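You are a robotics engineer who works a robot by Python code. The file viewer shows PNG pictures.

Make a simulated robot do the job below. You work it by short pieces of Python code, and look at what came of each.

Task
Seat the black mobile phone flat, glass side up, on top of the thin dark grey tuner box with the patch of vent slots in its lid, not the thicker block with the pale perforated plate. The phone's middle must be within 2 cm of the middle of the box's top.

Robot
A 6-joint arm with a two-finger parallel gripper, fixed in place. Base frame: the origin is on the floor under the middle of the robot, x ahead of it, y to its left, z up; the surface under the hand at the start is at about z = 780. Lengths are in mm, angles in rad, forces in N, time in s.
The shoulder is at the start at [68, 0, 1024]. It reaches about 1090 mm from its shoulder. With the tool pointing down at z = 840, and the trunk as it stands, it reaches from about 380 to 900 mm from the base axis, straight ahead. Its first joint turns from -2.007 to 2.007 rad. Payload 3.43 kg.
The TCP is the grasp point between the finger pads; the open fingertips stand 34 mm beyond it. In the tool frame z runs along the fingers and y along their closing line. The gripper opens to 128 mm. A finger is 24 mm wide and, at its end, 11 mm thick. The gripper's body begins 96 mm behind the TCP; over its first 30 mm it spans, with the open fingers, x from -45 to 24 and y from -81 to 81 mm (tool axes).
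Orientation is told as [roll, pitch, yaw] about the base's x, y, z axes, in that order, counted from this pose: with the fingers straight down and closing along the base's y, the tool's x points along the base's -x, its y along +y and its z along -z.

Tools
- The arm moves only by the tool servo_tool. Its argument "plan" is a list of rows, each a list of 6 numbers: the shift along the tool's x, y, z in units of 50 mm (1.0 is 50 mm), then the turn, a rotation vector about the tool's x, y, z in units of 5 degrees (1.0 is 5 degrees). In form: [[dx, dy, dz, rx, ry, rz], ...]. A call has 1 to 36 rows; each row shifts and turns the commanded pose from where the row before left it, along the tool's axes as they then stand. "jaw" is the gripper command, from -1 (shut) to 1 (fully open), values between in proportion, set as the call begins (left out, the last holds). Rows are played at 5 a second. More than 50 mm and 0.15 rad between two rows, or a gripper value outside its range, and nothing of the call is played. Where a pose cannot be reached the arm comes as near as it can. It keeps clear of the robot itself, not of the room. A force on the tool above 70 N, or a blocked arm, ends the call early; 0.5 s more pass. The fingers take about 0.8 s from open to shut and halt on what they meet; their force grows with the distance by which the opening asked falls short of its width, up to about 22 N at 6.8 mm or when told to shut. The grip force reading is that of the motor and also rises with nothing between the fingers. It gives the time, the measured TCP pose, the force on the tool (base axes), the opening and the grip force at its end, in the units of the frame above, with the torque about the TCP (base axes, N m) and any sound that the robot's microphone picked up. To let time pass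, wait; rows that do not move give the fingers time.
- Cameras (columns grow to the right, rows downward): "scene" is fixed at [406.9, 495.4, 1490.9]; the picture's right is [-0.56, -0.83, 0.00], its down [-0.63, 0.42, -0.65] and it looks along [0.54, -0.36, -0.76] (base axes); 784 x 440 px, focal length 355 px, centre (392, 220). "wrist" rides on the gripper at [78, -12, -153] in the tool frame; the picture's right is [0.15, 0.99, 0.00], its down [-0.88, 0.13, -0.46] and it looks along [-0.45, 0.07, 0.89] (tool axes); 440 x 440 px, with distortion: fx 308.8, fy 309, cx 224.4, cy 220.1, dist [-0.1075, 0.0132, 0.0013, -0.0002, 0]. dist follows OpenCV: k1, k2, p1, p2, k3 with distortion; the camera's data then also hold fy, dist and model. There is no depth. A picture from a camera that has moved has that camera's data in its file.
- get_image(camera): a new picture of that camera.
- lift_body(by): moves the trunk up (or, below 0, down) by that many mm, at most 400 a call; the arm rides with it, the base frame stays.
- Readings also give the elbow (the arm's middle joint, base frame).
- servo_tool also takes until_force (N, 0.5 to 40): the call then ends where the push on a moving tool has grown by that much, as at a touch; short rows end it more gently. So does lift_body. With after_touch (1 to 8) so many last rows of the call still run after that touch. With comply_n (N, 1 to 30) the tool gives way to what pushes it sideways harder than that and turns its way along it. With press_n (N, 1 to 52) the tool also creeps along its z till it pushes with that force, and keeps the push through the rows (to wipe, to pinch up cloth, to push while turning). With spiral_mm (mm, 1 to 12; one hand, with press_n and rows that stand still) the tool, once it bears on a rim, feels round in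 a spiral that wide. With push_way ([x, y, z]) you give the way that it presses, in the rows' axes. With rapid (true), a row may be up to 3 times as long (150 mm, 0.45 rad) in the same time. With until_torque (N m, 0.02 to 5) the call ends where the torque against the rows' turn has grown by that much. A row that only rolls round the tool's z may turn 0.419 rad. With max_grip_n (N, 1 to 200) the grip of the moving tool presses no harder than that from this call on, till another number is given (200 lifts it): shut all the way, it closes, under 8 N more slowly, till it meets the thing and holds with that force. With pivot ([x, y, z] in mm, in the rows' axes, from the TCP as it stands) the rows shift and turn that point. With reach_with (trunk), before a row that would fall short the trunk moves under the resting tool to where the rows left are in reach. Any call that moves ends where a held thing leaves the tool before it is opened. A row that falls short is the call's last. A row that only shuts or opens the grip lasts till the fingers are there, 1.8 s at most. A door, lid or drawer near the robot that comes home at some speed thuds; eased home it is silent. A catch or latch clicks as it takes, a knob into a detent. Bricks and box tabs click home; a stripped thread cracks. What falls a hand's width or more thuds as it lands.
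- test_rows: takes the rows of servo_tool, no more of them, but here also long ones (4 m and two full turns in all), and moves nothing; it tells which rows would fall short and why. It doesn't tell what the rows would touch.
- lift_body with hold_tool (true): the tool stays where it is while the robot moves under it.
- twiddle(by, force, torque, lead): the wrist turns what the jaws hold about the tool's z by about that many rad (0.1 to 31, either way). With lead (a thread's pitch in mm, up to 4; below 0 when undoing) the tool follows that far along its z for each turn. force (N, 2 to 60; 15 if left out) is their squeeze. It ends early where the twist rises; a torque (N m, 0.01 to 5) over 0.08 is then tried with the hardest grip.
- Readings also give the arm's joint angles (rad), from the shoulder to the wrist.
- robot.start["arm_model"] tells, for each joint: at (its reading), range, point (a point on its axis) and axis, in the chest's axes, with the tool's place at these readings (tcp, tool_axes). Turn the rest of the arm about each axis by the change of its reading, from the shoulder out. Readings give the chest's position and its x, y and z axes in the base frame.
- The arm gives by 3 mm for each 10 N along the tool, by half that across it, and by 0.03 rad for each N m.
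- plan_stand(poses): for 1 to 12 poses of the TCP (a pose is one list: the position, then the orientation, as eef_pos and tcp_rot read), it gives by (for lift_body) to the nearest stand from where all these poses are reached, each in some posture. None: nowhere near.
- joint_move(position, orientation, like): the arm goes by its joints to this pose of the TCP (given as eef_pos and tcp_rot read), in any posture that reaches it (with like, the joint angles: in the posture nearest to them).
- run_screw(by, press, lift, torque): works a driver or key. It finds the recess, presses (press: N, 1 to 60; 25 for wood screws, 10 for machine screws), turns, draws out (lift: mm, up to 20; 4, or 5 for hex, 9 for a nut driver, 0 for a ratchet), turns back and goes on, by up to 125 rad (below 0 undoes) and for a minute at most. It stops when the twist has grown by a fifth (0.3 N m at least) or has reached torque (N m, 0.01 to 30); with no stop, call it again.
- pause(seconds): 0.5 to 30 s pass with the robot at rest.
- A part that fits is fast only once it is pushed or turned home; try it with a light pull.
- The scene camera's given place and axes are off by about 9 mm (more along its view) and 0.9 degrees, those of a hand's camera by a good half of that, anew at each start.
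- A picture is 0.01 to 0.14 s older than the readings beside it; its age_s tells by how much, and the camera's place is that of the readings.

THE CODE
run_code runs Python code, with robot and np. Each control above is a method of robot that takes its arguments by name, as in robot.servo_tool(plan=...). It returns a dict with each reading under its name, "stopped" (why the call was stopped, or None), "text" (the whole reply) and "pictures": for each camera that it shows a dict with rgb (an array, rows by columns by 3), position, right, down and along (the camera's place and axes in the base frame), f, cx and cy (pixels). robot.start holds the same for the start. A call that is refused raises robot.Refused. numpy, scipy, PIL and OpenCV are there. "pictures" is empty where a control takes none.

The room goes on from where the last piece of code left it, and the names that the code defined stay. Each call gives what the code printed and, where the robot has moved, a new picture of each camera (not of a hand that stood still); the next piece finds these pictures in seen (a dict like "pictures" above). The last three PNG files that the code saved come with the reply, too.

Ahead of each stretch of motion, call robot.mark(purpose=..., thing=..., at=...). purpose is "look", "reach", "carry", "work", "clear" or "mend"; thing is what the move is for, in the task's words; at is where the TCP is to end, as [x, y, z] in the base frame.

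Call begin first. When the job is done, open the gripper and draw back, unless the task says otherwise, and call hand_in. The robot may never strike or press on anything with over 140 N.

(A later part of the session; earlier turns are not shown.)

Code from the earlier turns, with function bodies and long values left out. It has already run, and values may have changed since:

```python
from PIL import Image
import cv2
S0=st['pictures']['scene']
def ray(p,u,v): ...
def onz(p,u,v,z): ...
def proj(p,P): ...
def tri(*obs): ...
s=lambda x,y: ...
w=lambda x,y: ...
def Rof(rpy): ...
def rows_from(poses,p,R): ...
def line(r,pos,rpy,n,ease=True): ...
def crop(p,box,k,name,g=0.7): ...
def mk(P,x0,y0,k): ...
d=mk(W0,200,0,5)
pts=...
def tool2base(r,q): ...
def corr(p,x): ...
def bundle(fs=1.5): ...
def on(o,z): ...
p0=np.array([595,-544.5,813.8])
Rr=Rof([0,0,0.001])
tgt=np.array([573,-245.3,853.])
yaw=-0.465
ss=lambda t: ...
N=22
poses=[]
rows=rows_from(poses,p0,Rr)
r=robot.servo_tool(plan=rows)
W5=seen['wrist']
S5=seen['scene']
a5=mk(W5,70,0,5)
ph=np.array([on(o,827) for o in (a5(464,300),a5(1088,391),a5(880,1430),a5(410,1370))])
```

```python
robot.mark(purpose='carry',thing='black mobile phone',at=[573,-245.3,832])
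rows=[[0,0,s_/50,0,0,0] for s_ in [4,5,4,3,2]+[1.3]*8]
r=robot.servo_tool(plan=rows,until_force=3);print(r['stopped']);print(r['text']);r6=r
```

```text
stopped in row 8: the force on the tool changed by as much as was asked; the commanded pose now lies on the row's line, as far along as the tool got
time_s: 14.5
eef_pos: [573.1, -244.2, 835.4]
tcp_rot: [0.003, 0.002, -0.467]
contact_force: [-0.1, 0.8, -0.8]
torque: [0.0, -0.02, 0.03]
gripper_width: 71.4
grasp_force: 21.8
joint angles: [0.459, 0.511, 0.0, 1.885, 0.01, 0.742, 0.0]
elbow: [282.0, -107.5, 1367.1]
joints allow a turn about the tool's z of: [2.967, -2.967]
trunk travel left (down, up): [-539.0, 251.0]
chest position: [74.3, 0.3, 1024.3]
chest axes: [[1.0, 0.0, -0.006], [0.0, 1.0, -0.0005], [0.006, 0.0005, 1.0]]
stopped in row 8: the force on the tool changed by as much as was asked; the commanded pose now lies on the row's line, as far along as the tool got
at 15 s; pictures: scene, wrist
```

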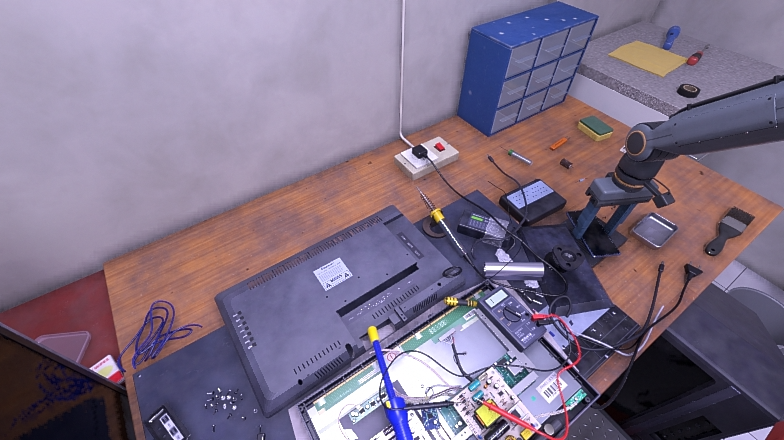

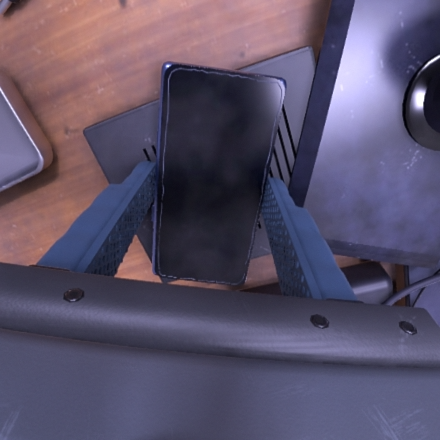

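```python
W6=seen['wrist']
robot.mark(purpose='clear',thing='black mobile phone',at=[573,-245,965])
r=robot.servo_tool(plan=[[0]*6]*2,jaw=0.225);print(r['text'])
if r['gripper_width']>75 and r['grasp_force']<3:
    t=ss(np.arange(0,10)/9)
    r=robot.servo_tool(plan=[[0,0,float(-130*x/50),0,0,0] for x in np.diff(t)]);print(r['text'])
r7=r
```

```text
time_s: 15.5
eef_pos: [573.2, -243.8, 836.2]
tcp_rot: [0.001, 0.003, -0.468]
contact_force: [0.7, -0.1, -0.5]
mean force: [-0.06, -0.11, 0.51]
torque: [0.01, -0.02, 0.02]
gripper_width: 78.6
grasp_force: 0.2
joint angles: [0.457, 0.513, 0.0, 1.883, 0.007, 0.742, 0.005]
elbow: [286.7, -108.9, 1371.2]
joints allow a turn about the tool's z of: [2.967, -2.967]
trunk travel left (down, up): [-539.0, 251.0]
chest position: [74.3, 0.3, 1024.3]
chest axes: [[1.0, 0.0, -0.0059], [0.0, 1.0, -0.0005], [0.0059, 0.0005, 1.0]]
time_s: 17.7
eef_pos: [572.8, -245.7, 965.4]
tcp_rot: [0.003, 0.003, -0.468]
contact_force: [0.0, 0.3, -0.4]
torque: [-0.02, 0.01, 0.0]
gripper_width: 78.7
grasp_force: 0.0
joint angles: [0.461, 0.339, 0.0, 1.789, 0.007, 1.011, 0.003]
elbow: [227.7, -80.3, 1406.2]
joints allow a turn about the tool's z of: [2.967, -2.967]
trunk travel left (down, up): [-539.0, 251.0]
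chest position: [74.3, 0.3, 1024.3]
chest axes: [[1.0, 0.0, -0.0059], [0.0, 1.0, -0.0005], [0.0059, 0.0005, 1.0]]
at 18 s; pictures: scene, wrist
```

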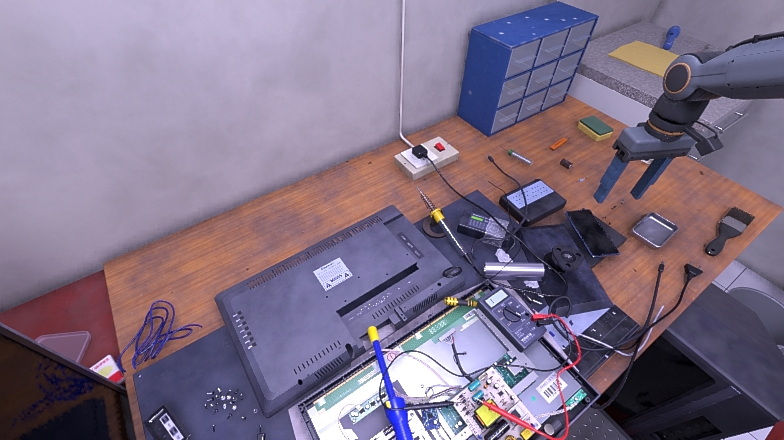

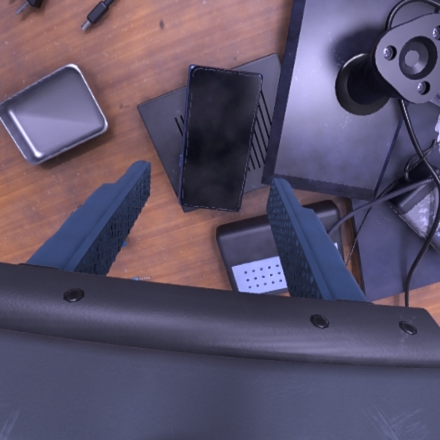

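```python
W7=seen['wrist'];S7=seen['scene']
crop(W7,(120,30,320,230),7,'a.png');crop(S7,(520,170,660,290),10,'c.png',0.6)
df=np.abs(cv2.GaussianBlur(S7['rgb'],(3,3),0).astype(int)-cv2.GaussianBlur(S0['rgb'],(3,3),0)).max(2)
Image.fromarray(np.clip(df*4,0,255).astype('uint8')).resize((1568,880)).save('d.png')
```

```text
at 18 s; pictures: a.png, c.png, d.png
```

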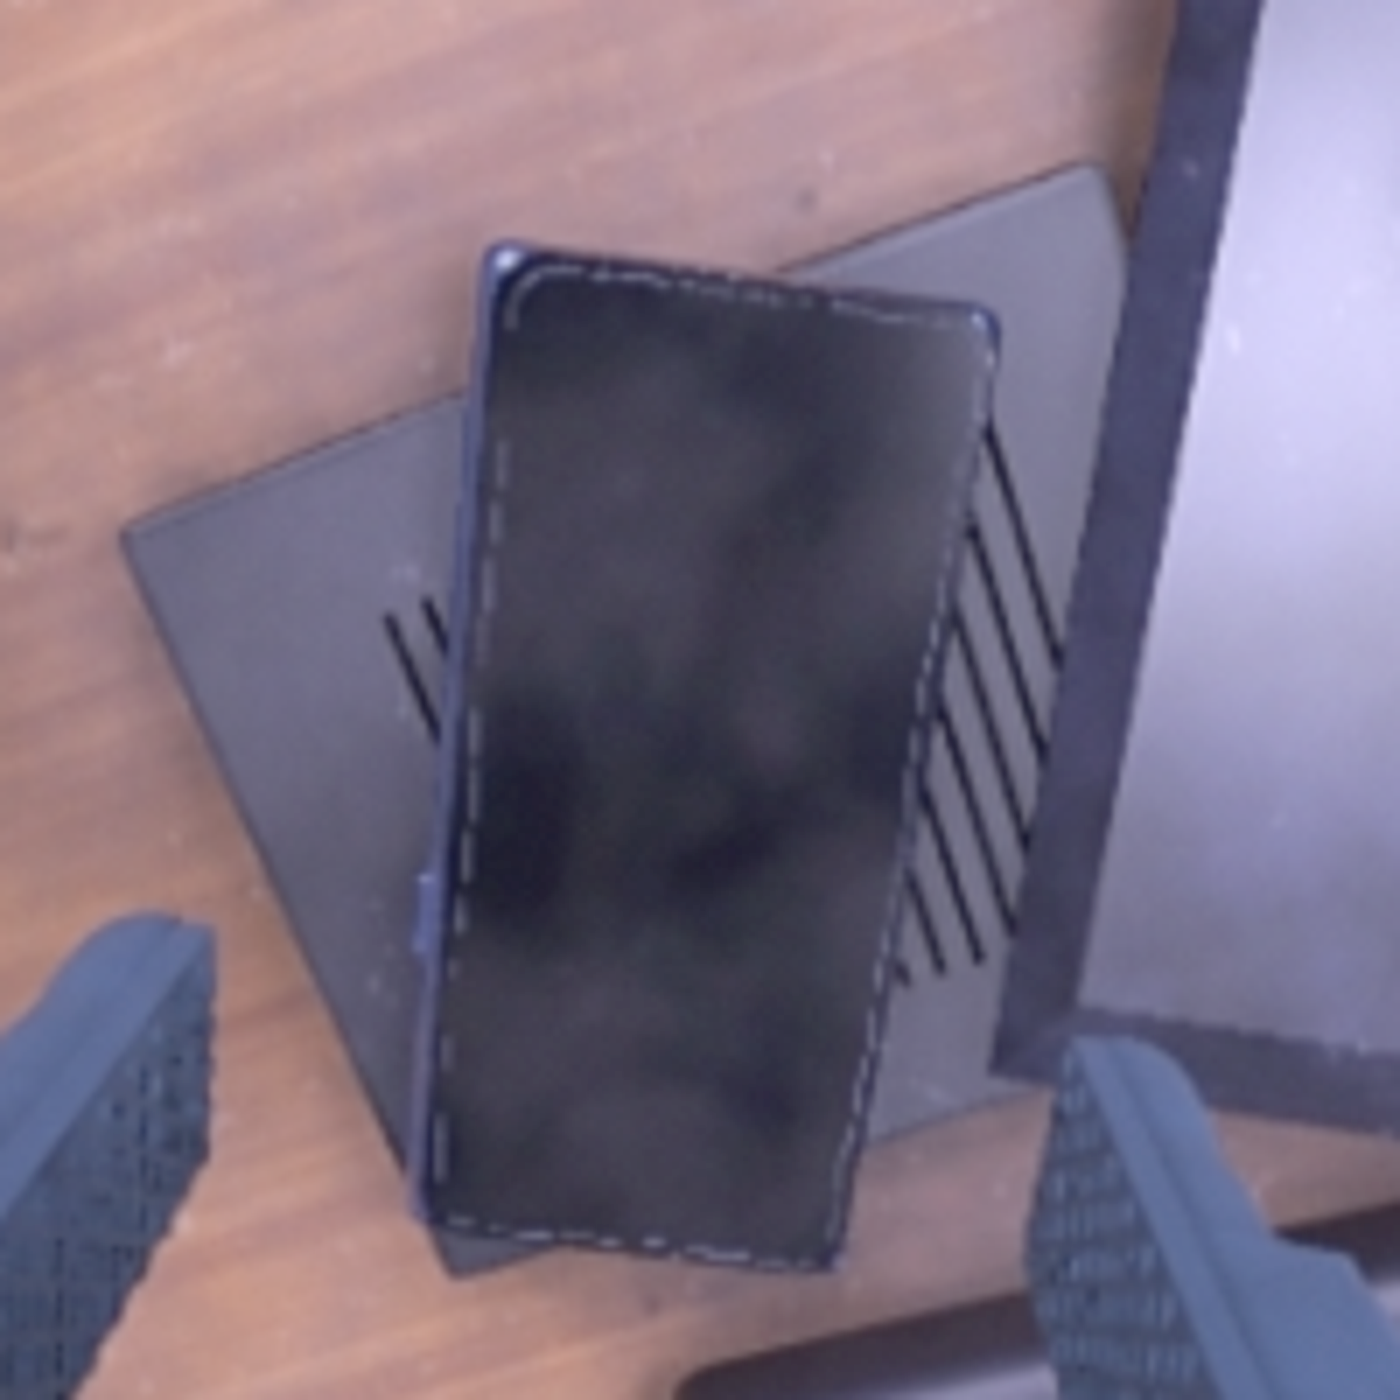

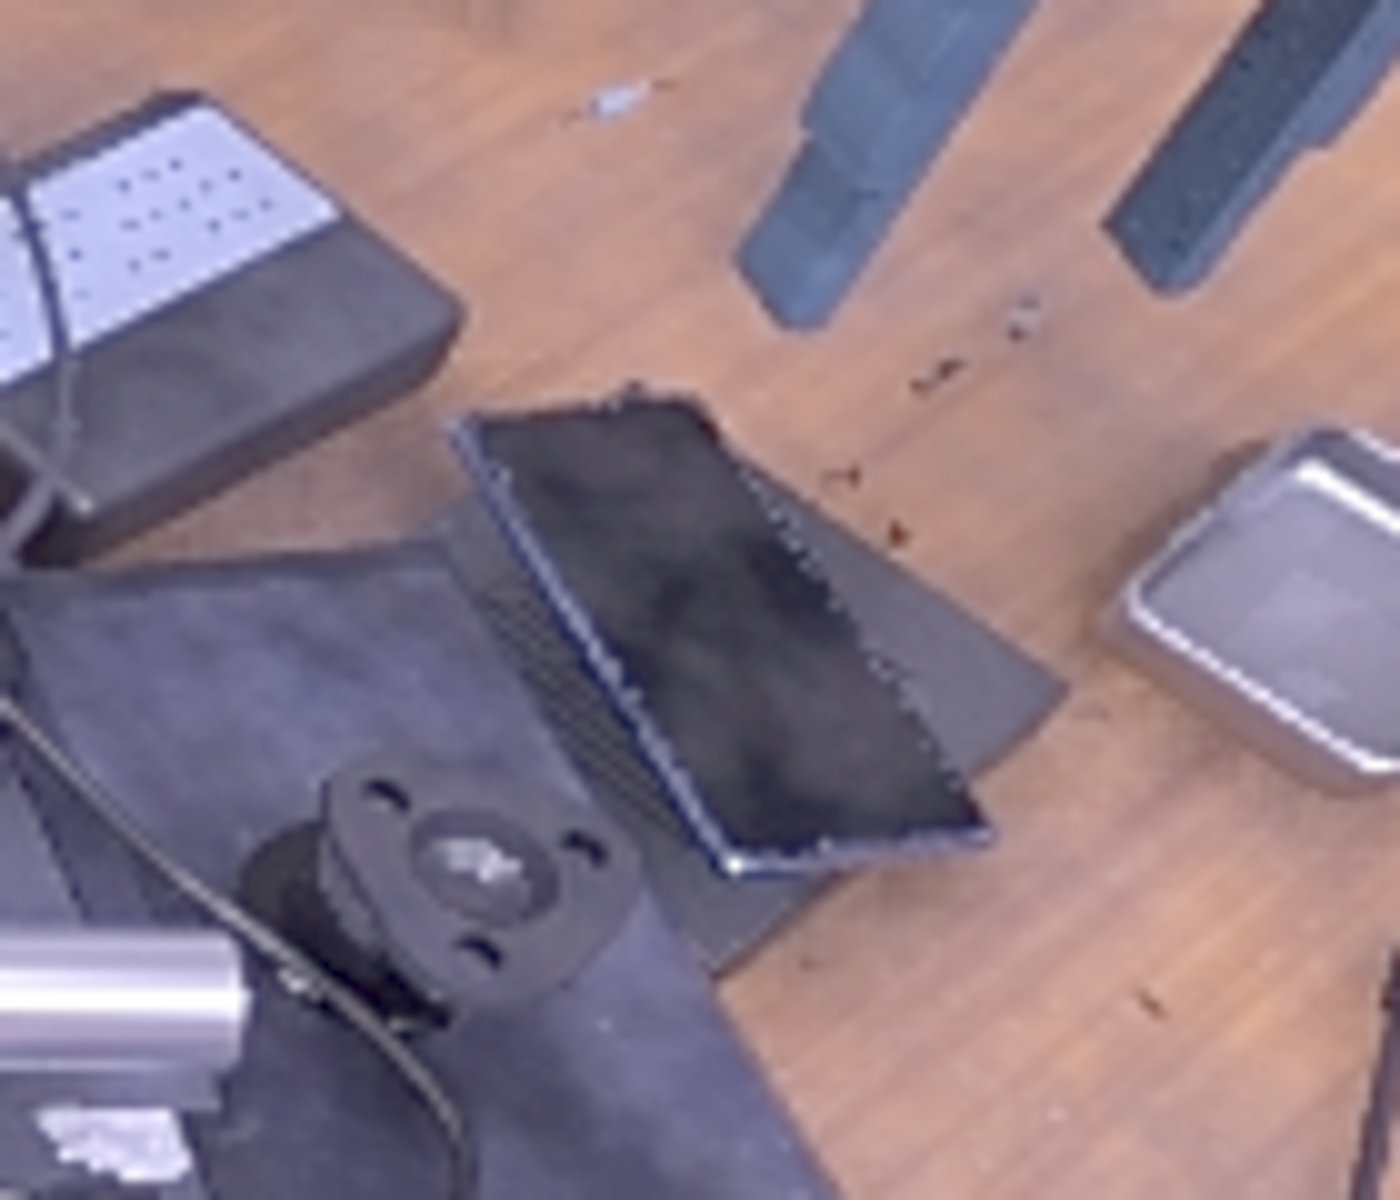

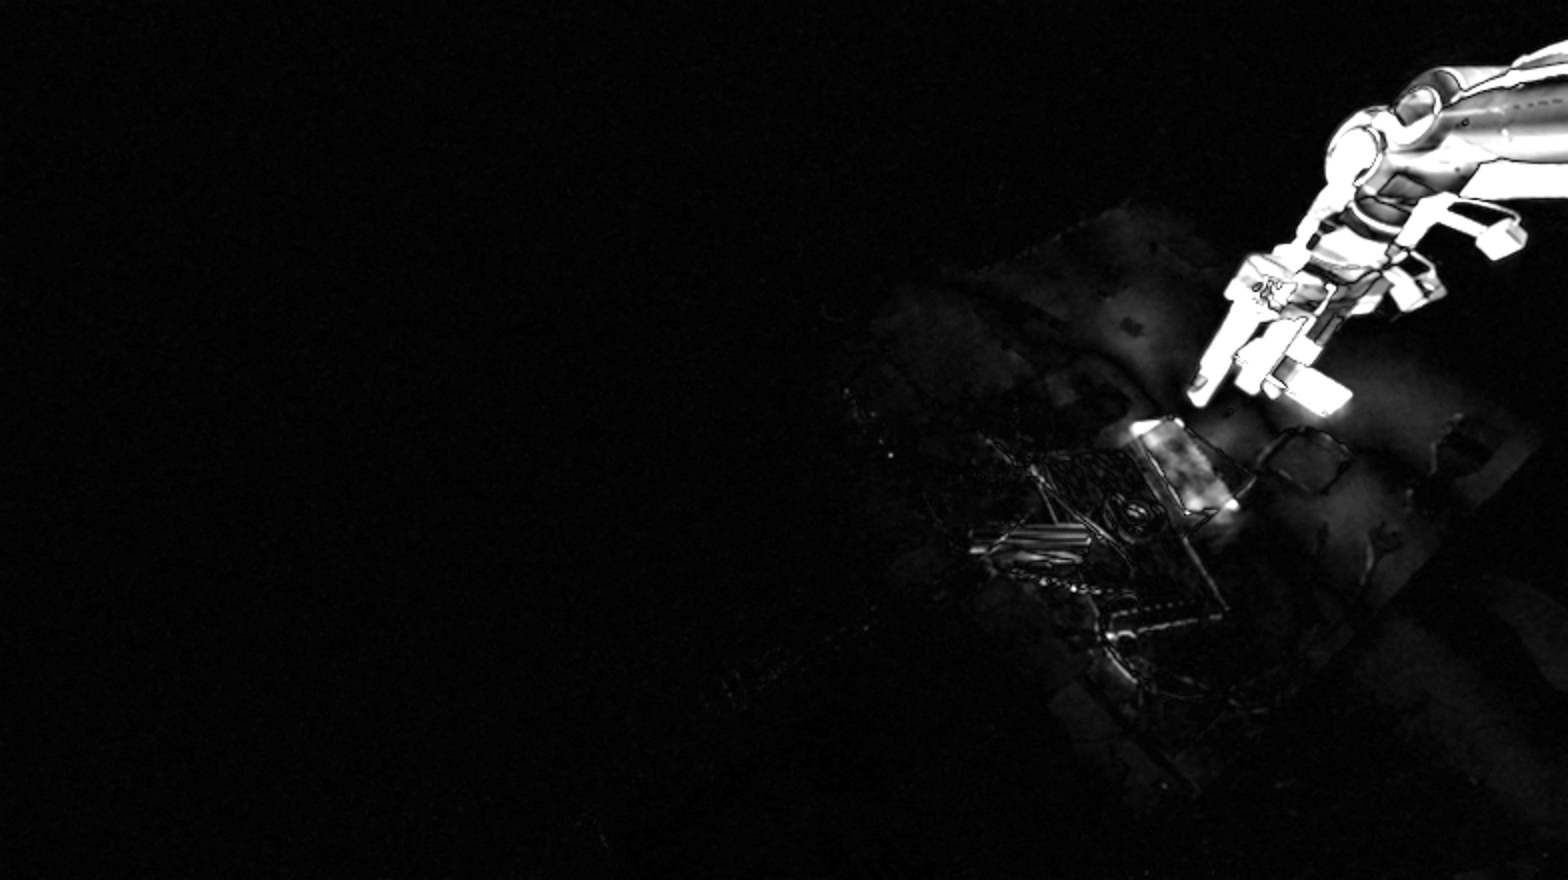

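```python
a7=mk(W7,120,30,7)
for z in (797,800):
    ph=np.array([on(o,z+7) for o in (a7(483,236),a7(1004,308),a7(838,1276),a7(410,1218))])
    B=np.array([on(o,z) for o in (a7(117,531),a7(1100,155),a7(452,1282))]);C=(B[1]+B[2])/2
    print(z,'phone',ph.mean(0),'sides',np.linalg.norm(ph-np.roll(ph,1,0),axis=1),'box',B,'C',C,'off',np.linalg.norm((ph.mean(0)-C)[:2]),'plate corner',on(a7(992,1074),z+2),'was',on(d(486,1017),z+2))
def shift(A,Bb,box):
    x0,y0,x1,y1=box;f=lambda P:cv2.cvtColor(P['rgb'],cv2.COLOR_RGB2GRAY).astype('float32')[y0:y1,x0:x1]
    _,M=cv2.findTransformECC(f(A),f(Bb),np.eye(2,3,dtype='float32'),cv2.MOTION_TRANSLATION,(3,100,1e-6),None,1)
    u,v=(x0+x1)/2,(y0+y1)/2
    return onz(A,u+M[0,2],v+M[1,2],810)-onz(A,u,v,810)
for k,bx in dict(post=(545,242,585,275),tube=(485,258,548,282),block=(500,178,560,220),tray=(632,215,680,250),meter=(478,285,540,345),iron=(415,188,460,245)).items():print(k,shift(S0,S5,bx),shift(S5,S7,bx))
```

```text
797 phone [ 576.8 -244.2  804. ] sides [146.   70.8 147.7  70.1] box [[ 513.6 -307.9  797. ]
 [ 512.6 -160.7  797. ]
 [ 641.8 -308.1  797. ]] C [ 577.2 -234.4  797. ] off 9.774997135544298 plate corner [ 635.3 -212.6  799. ] was [ 633.6 -215.   799. ]
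800 phone [ 576.1 -243.9  807. ] sides [144.6  70.2 146.3  69.4] box [[ 513.5 -307.   800. ]
 [ 512.5 -161.2  800. ]
 [ 640.6 -307.3  800. ]] C [ 576.5 -234.2  800. ] off 9.6788602667356 plate corner [ 634.1 -212.6  802. ] was [ 632.3 -216.   802. ]
post [-0.  0.  0.] [-0.1  2.4  0. ]
tube [-0.  0. -0.] [-0.6  0.4  0. ]
block [-0.  0.  0.] [-0.  0.  0.]
tray [ 0.  -0.1  0. ] [0. 0. 0.]
meter [-0. -0.  0.] [0. 0. 0.]
iron [-0.  0.  0.] [ 0. -0.  0.]
at 18 s; pictures: none, as the robot has not moved
```

Request:
hand_in()

```text
Handed in.
```

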